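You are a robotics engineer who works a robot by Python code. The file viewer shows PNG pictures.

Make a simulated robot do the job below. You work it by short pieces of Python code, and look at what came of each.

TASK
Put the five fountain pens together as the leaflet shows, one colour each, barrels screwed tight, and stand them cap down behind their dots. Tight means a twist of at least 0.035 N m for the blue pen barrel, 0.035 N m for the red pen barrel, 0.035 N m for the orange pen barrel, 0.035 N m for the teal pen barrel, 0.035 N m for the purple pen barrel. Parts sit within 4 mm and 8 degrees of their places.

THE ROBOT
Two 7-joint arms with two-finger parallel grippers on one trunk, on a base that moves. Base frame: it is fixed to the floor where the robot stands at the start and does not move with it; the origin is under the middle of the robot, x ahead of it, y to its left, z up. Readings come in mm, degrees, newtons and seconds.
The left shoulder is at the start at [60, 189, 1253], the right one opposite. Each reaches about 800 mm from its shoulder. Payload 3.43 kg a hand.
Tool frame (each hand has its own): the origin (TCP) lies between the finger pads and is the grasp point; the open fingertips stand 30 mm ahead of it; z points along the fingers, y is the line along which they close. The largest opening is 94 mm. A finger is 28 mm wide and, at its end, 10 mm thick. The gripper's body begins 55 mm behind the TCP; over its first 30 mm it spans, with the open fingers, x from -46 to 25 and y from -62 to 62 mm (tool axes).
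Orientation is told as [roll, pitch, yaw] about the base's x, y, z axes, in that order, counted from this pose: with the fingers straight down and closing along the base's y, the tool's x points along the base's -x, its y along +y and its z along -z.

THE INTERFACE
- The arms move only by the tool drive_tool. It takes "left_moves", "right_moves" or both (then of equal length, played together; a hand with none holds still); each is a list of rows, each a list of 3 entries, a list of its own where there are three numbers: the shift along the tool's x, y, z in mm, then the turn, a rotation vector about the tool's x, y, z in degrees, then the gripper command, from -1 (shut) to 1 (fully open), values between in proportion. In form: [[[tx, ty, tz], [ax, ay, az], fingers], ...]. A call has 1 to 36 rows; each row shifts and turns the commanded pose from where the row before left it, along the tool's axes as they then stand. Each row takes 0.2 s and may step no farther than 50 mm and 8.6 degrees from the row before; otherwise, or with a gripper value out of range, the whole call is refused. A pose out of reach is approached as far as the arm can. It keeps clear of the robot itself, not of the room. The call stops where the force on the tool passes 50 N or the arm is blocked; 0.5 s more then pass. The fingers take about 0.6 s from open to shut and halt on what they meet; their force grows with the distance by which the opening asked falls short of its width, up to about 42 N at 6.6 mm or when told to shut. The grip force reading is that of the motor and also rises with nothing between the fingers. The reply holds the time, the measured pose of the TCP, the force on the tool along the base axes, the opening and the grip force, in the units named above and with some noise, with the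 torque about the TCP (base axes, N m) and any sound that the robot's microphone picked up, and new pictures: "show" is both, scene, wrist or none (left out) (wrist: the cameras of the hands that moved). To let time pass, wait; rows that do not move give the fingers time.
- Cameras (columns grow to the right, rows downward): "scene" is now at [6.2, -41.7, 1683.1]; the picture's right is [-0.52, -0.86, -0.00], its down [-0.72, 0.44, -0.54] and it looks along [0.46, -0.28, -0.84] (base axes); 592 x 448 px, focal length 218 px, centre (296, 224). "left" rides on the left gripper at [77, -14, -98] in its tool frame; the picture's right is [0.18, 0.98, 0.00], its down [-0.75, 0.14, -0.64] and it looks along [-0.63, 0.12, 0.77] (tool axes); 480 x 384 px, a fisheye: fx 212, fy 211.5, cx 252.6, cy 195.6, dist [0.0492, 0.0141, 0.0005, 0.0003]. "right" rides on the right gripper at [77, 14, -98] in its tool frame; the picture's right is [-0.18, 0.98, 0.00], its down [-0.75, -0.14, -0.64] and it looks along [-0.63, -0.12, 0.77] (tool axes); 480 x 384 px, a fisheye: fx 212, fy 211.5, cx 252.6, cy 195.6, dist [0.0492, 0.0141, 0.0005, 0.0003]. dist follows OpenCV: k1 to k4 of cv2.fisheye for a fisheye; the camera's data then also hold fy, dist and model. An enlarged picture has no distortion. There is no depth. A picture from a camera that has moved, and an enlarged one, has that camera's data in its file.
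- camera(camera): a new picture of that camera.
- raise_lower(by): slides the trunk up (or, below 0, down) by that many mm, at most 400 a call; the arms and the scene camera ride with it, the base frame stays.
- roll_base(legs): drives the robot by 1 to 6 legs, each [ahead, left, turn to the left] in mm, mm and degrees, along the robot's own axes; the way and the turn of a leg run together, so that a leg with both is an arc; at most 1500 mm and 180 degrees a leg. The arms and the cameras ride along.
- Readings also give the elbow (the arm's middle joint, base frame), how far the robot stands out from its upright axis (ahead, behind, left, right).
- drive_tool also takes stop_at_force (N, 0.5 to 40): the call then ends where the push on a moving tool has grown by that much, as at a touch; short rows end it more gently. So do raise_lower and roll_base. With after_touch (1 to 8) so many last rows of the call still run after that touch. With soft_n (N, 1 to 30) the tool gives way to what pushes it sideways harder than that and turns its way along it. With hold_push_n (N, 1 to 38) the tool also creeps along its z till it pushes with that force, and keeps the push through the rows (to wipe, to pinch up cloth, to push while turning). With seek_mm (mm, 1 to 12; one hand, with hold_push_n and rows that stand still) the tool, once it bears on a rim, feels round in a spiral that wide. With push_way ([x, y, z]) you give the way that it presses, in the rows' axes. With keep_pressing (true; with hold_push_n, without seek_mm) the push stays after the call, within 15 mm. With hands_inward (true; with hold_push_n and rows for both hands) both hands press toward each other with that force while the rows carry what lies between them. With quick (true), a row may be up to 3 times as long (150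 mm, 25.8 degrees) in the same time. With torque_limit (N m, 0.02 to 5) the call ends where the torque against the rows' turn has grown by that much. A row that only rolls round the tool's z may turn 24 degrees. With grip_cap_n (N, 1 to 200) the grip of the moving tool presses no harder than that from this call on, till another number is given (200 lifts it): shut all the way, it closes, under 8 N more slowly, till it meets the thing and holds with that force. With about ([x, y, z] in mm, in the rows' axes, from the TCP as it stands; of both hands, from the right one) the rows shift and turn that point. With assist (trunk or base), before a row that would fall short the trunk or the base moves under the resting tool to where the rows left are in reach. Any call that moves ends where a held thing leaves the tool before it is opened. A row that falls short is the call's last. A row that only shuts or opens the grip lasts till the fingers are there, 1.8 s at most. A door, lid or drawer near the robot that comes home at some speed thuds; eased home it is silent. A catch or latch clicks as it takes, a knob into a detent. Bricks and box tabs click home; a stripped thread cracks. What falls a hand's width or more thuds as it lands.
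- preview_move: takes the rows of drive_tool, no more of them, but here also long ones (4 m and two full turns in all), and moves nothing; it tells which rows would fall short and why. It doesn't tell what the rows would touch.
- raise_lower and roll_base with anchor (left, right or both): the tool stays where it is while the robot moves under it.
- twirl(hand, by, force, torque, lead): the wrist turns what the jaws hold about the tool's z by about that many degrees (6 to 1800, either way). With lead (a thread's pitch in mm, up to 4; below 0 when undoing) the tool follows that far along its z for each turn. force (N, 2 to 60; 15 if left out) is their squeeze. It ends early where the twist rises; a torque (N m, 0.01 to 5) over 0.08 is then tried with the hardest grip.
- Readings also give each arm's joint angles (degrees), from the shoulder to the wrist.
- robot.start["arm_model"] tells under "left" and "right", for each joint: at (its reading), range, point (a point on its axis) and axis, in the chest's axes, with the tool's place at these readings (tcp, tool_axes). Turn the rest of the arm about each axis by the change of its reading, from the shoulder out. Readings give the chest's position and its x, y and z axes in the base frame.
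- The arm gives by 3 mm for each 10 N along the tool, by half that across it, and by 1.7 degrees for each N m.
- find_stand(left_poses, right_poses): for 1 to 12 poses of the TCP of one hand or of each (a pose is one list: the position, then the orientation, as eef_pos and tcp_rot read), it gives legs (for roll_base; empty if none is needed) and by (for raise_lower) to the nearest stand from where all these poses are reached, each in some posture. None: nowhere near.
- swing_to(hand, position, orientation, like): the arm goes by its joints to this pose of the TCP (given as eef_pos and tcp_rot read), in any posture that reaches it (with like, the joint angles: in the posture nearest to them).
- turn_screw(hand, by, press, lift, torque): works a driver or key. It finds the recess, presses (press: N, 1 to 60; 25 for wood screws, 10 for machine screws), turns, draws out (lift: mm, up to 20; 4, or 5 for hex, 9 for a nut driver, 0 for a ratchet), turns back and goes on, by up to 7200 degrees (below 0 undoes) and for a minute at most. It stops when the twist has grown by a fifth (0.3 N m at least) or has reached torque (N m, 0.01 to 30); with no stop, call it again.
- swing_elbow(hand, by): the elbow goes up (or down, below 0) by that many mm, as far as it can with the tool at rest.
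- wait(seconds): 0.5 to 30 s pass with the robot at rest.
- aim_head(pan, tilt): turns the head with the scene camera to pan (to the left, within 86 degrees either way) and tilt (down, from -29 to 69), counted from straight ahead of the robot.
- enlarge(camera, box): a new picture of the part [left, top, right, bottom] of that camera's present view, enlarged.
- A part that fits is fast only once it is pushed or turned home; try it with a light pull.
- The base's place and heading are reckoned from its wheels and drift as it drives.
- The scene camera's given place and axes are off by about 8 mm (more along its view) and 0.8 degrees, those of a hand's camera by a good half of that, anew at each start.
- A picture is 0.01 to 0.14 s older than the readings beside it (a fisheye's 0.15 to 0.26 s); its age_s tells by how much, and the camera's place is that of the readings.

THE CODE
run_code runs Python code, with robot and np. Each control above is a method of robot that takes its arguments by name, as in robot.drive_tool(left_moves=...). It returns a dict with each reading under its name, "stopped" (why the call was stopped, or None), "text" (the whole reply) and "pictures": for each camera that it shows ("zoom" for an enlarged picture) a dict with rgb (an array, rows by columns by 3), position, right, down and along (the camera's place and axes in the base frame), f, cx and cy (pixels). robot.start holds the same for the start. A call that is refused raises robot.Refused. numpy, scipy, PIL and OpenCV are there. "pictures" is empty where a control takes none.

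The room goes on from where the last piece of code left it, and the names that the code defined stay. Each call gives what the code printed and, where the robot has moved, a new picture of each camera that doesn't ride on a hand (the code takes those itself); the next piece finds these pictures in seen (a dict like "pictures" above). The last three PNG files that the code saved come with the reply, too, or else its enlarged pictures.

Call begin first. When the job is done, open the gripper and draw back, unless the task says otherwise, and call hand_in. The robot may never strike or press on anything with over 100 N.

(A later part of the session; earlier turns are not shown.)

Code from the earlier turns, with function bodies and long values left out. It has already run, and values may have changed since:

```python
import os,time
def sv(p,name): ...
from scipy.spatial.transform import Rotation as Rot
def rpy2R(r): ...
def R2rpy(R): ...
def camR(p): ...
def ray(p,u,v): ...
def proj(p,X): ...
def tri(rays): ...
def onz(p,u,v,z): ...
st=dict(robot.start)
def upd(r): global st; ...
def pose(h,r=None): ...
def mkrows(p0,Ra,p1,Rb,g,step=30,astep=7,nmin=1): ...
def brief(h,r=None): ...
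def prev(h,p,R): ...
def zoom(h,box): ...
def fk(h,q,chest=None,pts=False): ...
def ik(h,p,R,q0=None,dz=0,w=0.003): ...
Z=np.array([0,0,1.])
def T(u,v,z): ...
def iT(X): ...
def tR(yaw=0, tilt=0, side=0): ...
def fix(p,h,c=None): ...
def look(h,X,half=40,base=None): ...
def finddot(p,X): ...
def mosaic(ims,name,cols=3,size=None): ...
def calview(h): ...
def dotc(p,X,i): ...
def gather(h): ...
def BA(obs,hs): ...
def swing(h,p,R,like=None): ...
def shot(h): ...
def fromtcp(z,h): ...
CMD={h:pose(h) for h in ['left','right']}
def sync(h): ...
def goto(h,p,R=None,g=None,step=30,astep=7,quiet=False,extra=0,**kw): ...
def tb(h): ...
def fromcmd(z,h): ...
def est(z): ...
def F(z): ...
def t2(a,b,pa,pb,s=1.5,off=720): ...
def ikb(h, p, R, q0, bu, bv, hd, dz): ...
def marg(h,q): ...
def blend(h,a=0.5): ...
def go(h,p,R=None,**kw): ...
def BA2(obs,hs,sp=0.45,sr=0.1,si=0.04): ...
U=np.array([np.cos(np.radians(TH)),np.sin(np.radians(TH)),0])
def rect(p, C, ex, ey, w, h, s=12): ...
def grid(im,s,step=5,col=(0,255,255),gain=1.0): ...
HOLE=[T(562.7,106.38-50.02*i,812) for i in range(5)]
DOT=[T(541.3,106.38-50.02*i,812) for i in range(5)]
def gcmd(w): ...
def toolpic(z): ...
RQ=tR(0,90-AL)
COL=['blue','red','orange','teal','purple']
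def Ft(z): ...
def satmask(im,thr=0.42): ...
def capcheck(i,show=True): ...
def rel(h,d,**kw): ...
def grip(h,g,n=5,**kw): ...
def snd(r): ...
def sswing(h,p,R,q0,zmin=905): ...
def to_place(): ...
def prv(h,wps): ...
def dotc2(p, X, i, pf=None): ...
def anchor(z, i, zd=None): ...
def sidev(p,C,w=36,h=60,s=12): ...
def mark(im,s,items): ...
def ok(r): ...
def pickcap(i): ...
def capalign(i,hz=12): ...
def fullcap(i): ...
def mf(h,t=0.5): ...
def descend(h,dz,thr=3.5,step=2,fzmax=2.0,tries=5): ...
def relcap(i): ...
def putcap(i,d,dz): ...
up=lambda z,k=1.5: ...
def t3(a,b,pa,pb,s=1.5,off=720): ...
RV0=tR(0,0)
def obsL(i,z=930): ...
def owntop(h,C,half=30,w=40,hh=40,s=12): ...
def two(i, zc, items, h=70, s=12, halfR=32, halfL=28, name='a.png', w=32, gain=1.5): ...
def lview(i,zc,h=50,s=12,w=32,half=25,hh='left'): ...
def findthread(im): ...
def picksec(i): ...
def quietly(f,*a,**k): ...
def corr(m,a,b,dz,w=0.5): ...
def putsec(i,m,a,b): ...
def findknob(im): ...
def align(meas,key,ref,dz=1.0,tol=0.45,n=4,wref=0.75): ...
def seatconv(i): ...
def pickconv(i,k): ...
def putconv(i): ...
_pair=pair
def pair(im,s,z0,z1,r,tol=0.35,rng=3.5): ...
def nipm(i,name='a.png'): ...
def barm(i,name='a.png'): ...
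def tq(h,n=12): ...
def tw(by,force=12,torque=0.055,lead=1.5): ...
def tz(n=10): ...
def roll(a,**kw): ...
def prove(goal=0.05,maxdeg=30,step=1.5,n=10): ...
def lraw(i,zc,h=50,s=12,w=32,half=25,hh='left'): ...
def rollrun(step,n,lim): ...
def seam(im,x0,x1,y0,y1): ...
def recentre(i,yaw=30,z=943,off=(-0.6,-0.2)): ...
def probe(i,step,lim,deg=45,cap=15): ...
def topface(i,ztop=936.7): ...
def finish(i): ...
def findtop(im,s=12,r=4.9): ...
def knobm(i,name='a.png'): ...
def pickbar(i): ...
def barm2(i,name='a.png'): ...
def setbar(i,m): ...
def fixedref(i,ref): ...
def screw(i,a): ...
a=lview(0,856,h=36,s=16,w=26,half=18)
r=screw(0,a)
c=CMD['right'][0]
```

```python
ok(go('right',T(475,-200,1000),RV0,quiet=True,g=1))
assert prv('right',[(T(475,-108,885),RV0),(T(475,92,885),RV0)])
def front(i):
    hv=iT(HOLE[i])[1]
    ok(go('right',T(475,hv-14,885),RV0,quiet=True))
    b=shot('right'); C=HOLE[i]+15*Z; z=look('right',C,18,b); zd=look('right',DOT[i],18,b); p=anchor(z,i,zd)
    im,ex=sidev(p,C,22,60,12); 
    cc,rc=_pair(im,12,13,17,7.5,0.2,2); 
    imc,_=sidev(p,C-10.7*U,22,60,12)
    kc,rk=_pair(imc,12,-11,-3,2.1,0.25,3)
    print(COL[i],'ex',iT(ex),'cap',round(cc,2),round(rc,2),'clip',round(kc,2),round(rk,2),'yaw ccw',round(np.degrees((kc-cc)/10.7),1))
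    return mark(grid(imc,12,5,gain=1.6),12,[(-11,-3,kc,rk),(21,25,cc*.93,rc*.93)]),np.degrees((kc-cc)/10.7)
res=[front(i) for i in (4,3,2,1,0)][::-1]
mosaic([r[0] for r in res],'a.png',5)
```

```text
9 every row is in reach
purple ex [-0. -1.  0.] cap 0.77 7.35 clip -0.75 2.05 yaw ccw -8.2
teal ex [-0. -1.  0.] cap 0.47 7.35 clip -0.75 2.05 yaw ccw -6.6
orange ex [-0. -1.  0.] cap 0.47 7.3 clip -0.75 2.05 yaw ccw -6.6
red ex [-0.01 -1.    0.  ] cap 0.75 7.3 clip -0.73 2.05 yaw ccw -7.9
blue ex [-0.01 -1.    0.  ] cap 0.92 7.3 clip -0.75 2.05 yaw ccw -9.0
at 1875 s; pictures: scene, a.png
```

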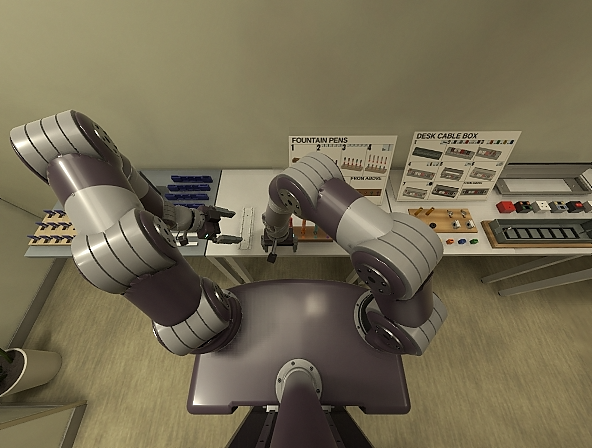

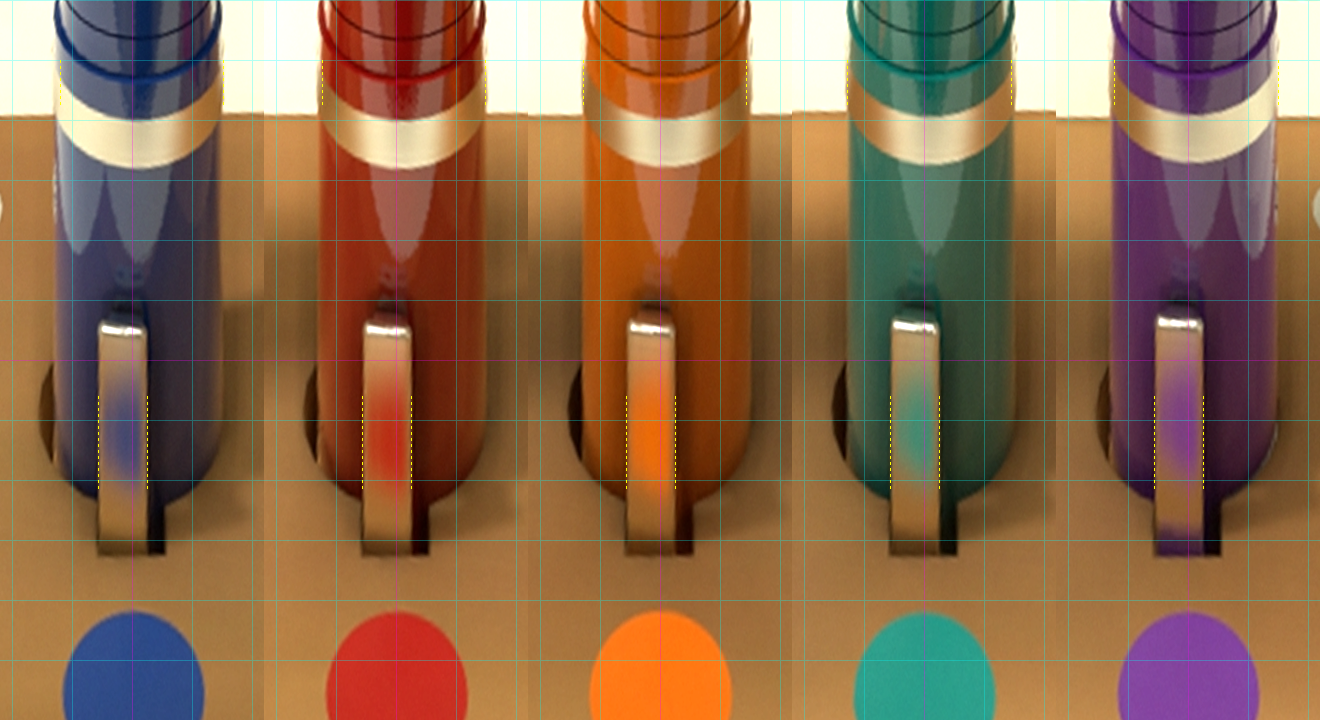

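```python
def ease(i,deg):
    c=iT(CMD['right'][0]); ok(go('right',T(c[0],c[1],1000),RV0,quiet=True,g=gcmd(28)))
    ok(go('right',HOLE[i]+(1000-812)*Z,RV0,quiet=True)); ok(go('right',HOLE[i]+T(-0.5,-0.2,975-812),RV0,quiet=True))
    ok(goto('right',HOLE[i]+T(-0.5,-0.2,946-812),RV0,step=5,stop_at_force=3,quiet=True))
    quietly(grip,'right',-1,5,grip_cap_n=12); f=iT(st['right_mean force']); y0=st['right_tcp_rot'][2]
    n=int(np.ceil(abs(deg)/0.8)); p,R=CMD['right']
    r=upd(robot.drive_tool(right_moves=[[[0,0,0],[0,0,float(deg/n)],-1.0]]*n)); snd(r)
    CMD['right']=(p,R@Rot.from_euler('z',deg,degrees=True).as_matrix())
    print(COL[i],'F',f,'turned',round(r['right_tcp_rot'][2]-y0,1),r['right_ft_torque'])
    quietly(grip,'right',gcmd(28),5)
    ok(rel('right',(0,0,40),step=8,quiet=True))
for i in range(5): ease(i,-6.3)
ok(go('right',T(562,-94,1005),RV0,quiet=True)); ok(go('right',T(475,-108,1000),RV0,quiet=True,g=1))
res=[front(i) for i in (4,3,2,1,0)][::-1]
mosaic([r[0] for r in res],'a.png',5)
```

```text
blue F [-0.12 -0.12  0.24] turned 6.1 [0.04, -0.03, -0.01]
red F [-0.04 -0.06  0.31] turned 6.4 [0.01, -0.03, -0.01]
orange F [ 0.05 -0.2   0.09] turned 6.5 [0.0, -0.03, -0.02]
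teal F [0.08 0.27 0.13] turned 6.2 [-0.03, -0.02, 0.0]
purple F [ 0.08 -0.01  0.78] turned 6.3 [0.01, -0.05, -0.01]
purple ex [ 0. -1.  0.] cap 0.17 7.3 clip 0.35 2.05 yaw ccw 0.9
teal ex [-0. -1.  0.] cap 0.32 7.3 clip 0.15 2.05 yaw ccw -0.9
orange ex [-0. -1.  0.] cap -0.33 7.3 clip -0.33 2.05 yaw ccw -0.0
red ex [ 0. -1.  0.] cap 0.4 7.3 clip 0.4 2.1 yaw ccw -0.0
blue ex [ 0.01 -1.    0.  ] cap 0.32 7.3 clip 0.32 2.05 yaw ccw -0.0
at 1939 s; pictures: scene, a.png
```

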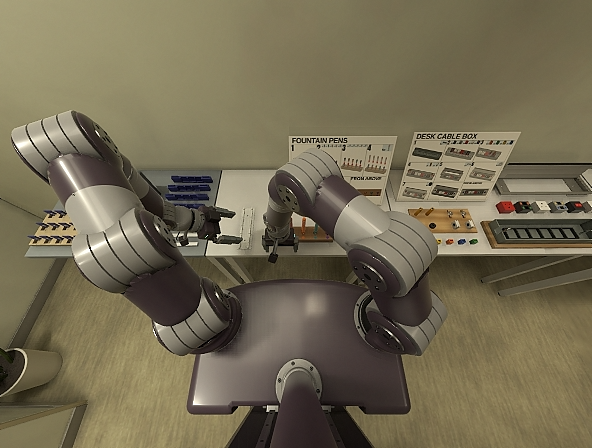

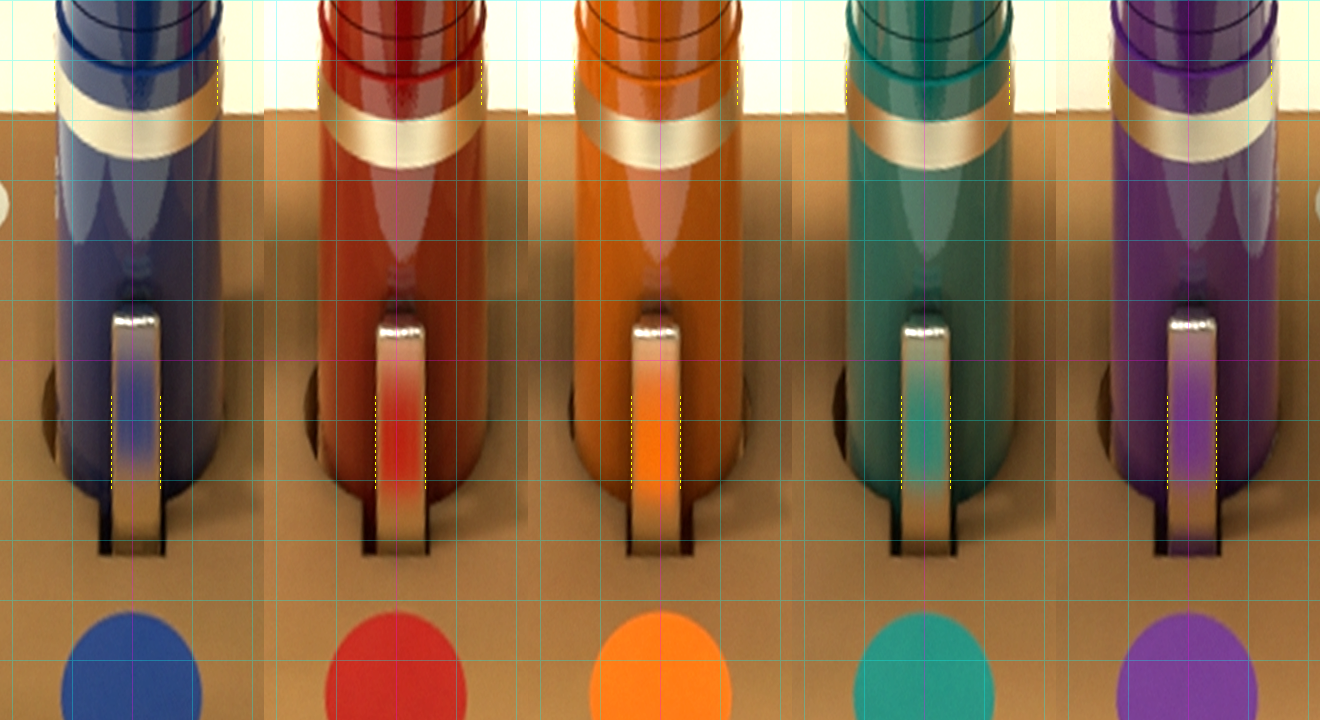

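```python
ok(go('right',T(470,90,1020),RV0,quiet=True))
ok(go('right',T(460,-10,1020),RV0,quiet=True))
br=shot('right')
ok(go('left',T(470,280,1000),tR(-62,42),quiet=True))
bl=shot('left')
ims=[]
for hh,b in (('right',br),('left',bl)):
    for i in range(5):
        C=HOLE[i]+65*Z; z=look(hh,C,60,b); zd=look(hh,DOT[i],18,b); p=quietly(anchor,z,i,zd)
        im,ex=sidev(p,C,36,150,4); ims.append(grid(im,4,10,gain=1.4))
mosaic(ims,'a.png',10)
ok(go('right',T(430,-300,1030),RV0,quiet=True)); ok(go('left',T(450,310,1020),tR(-62,42),quiet=True))
upd(robot.wait(seconds=2)); tb('left'); tb('right')
z=robot.enlarge(camera='scene',box=[232,170,402,265])['pictures']['zoom']; sv(z,'b.png')
```

```text
left t 1948.7 pos [ 448.58  311.8  1020.3 ] d [-0.83  1.63  0.09] dR [-0.08  0.16 -0.24] F [ 0.15  0.16 -0.17] Tq [ 0.01 -0.03 -0.02] gap 94.0 gf 0.0 stop None
right t 1948.7 pos [ 429.82 -301.   1028.5 ] d [-0.11 -0.48 -0.54] dR [-0.1   0.08 -0.  ] F [0.05 0.01 0.  ] Tq [ 0.01 -0.04  0.03] gap 93.9 gf 0.2 stop None
at 1949 s; pictures: scene, a.png, b.png
```

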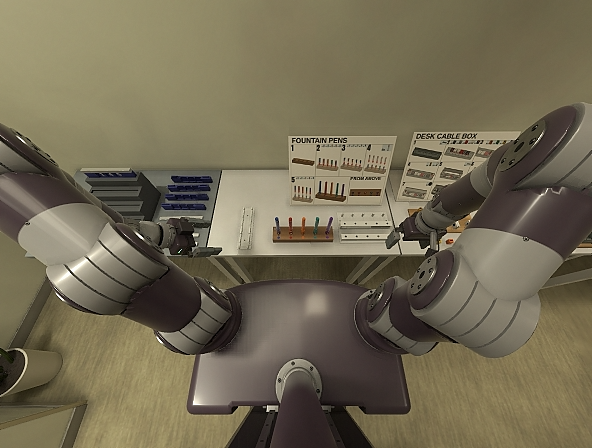

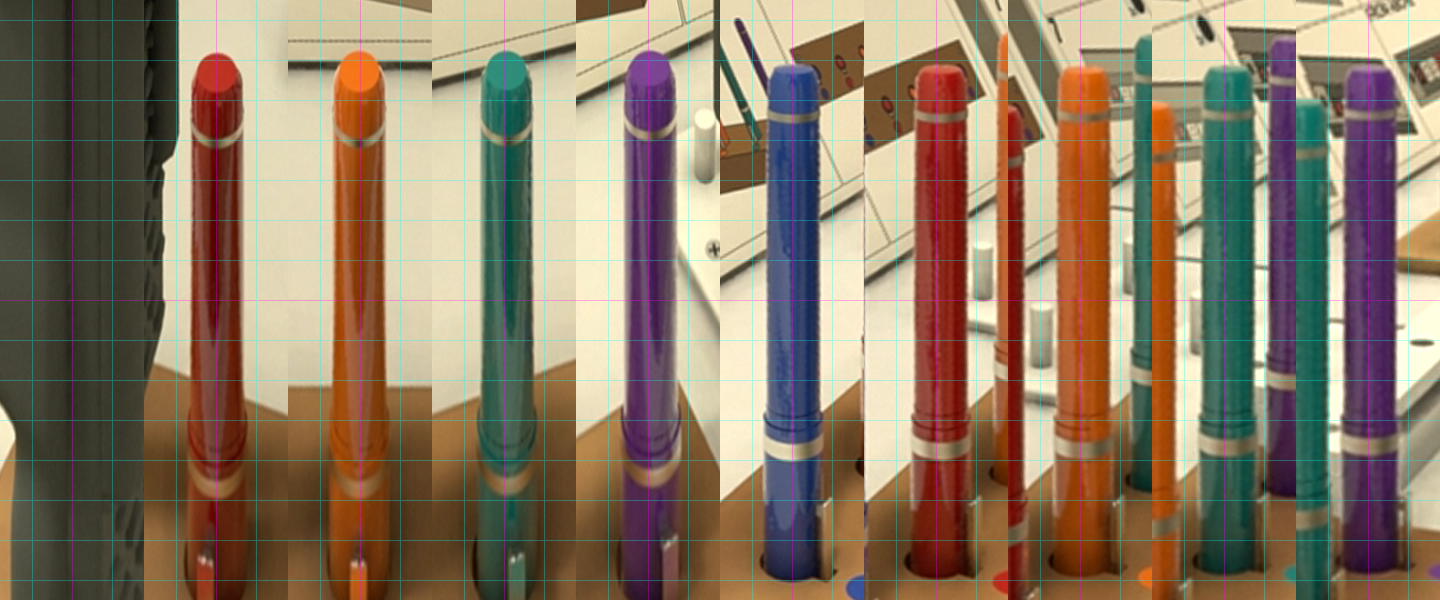

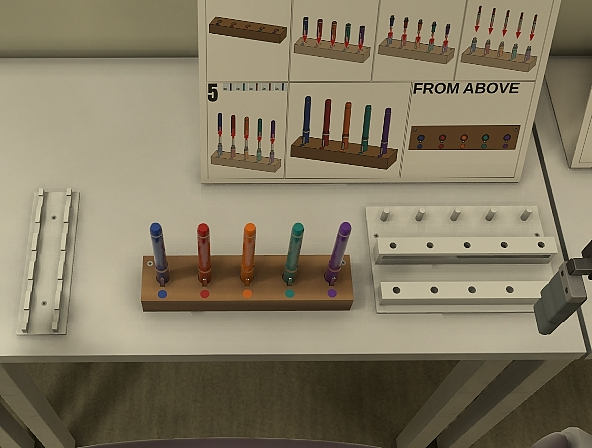

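Request:
hand_in()

```text
Handed in.
```

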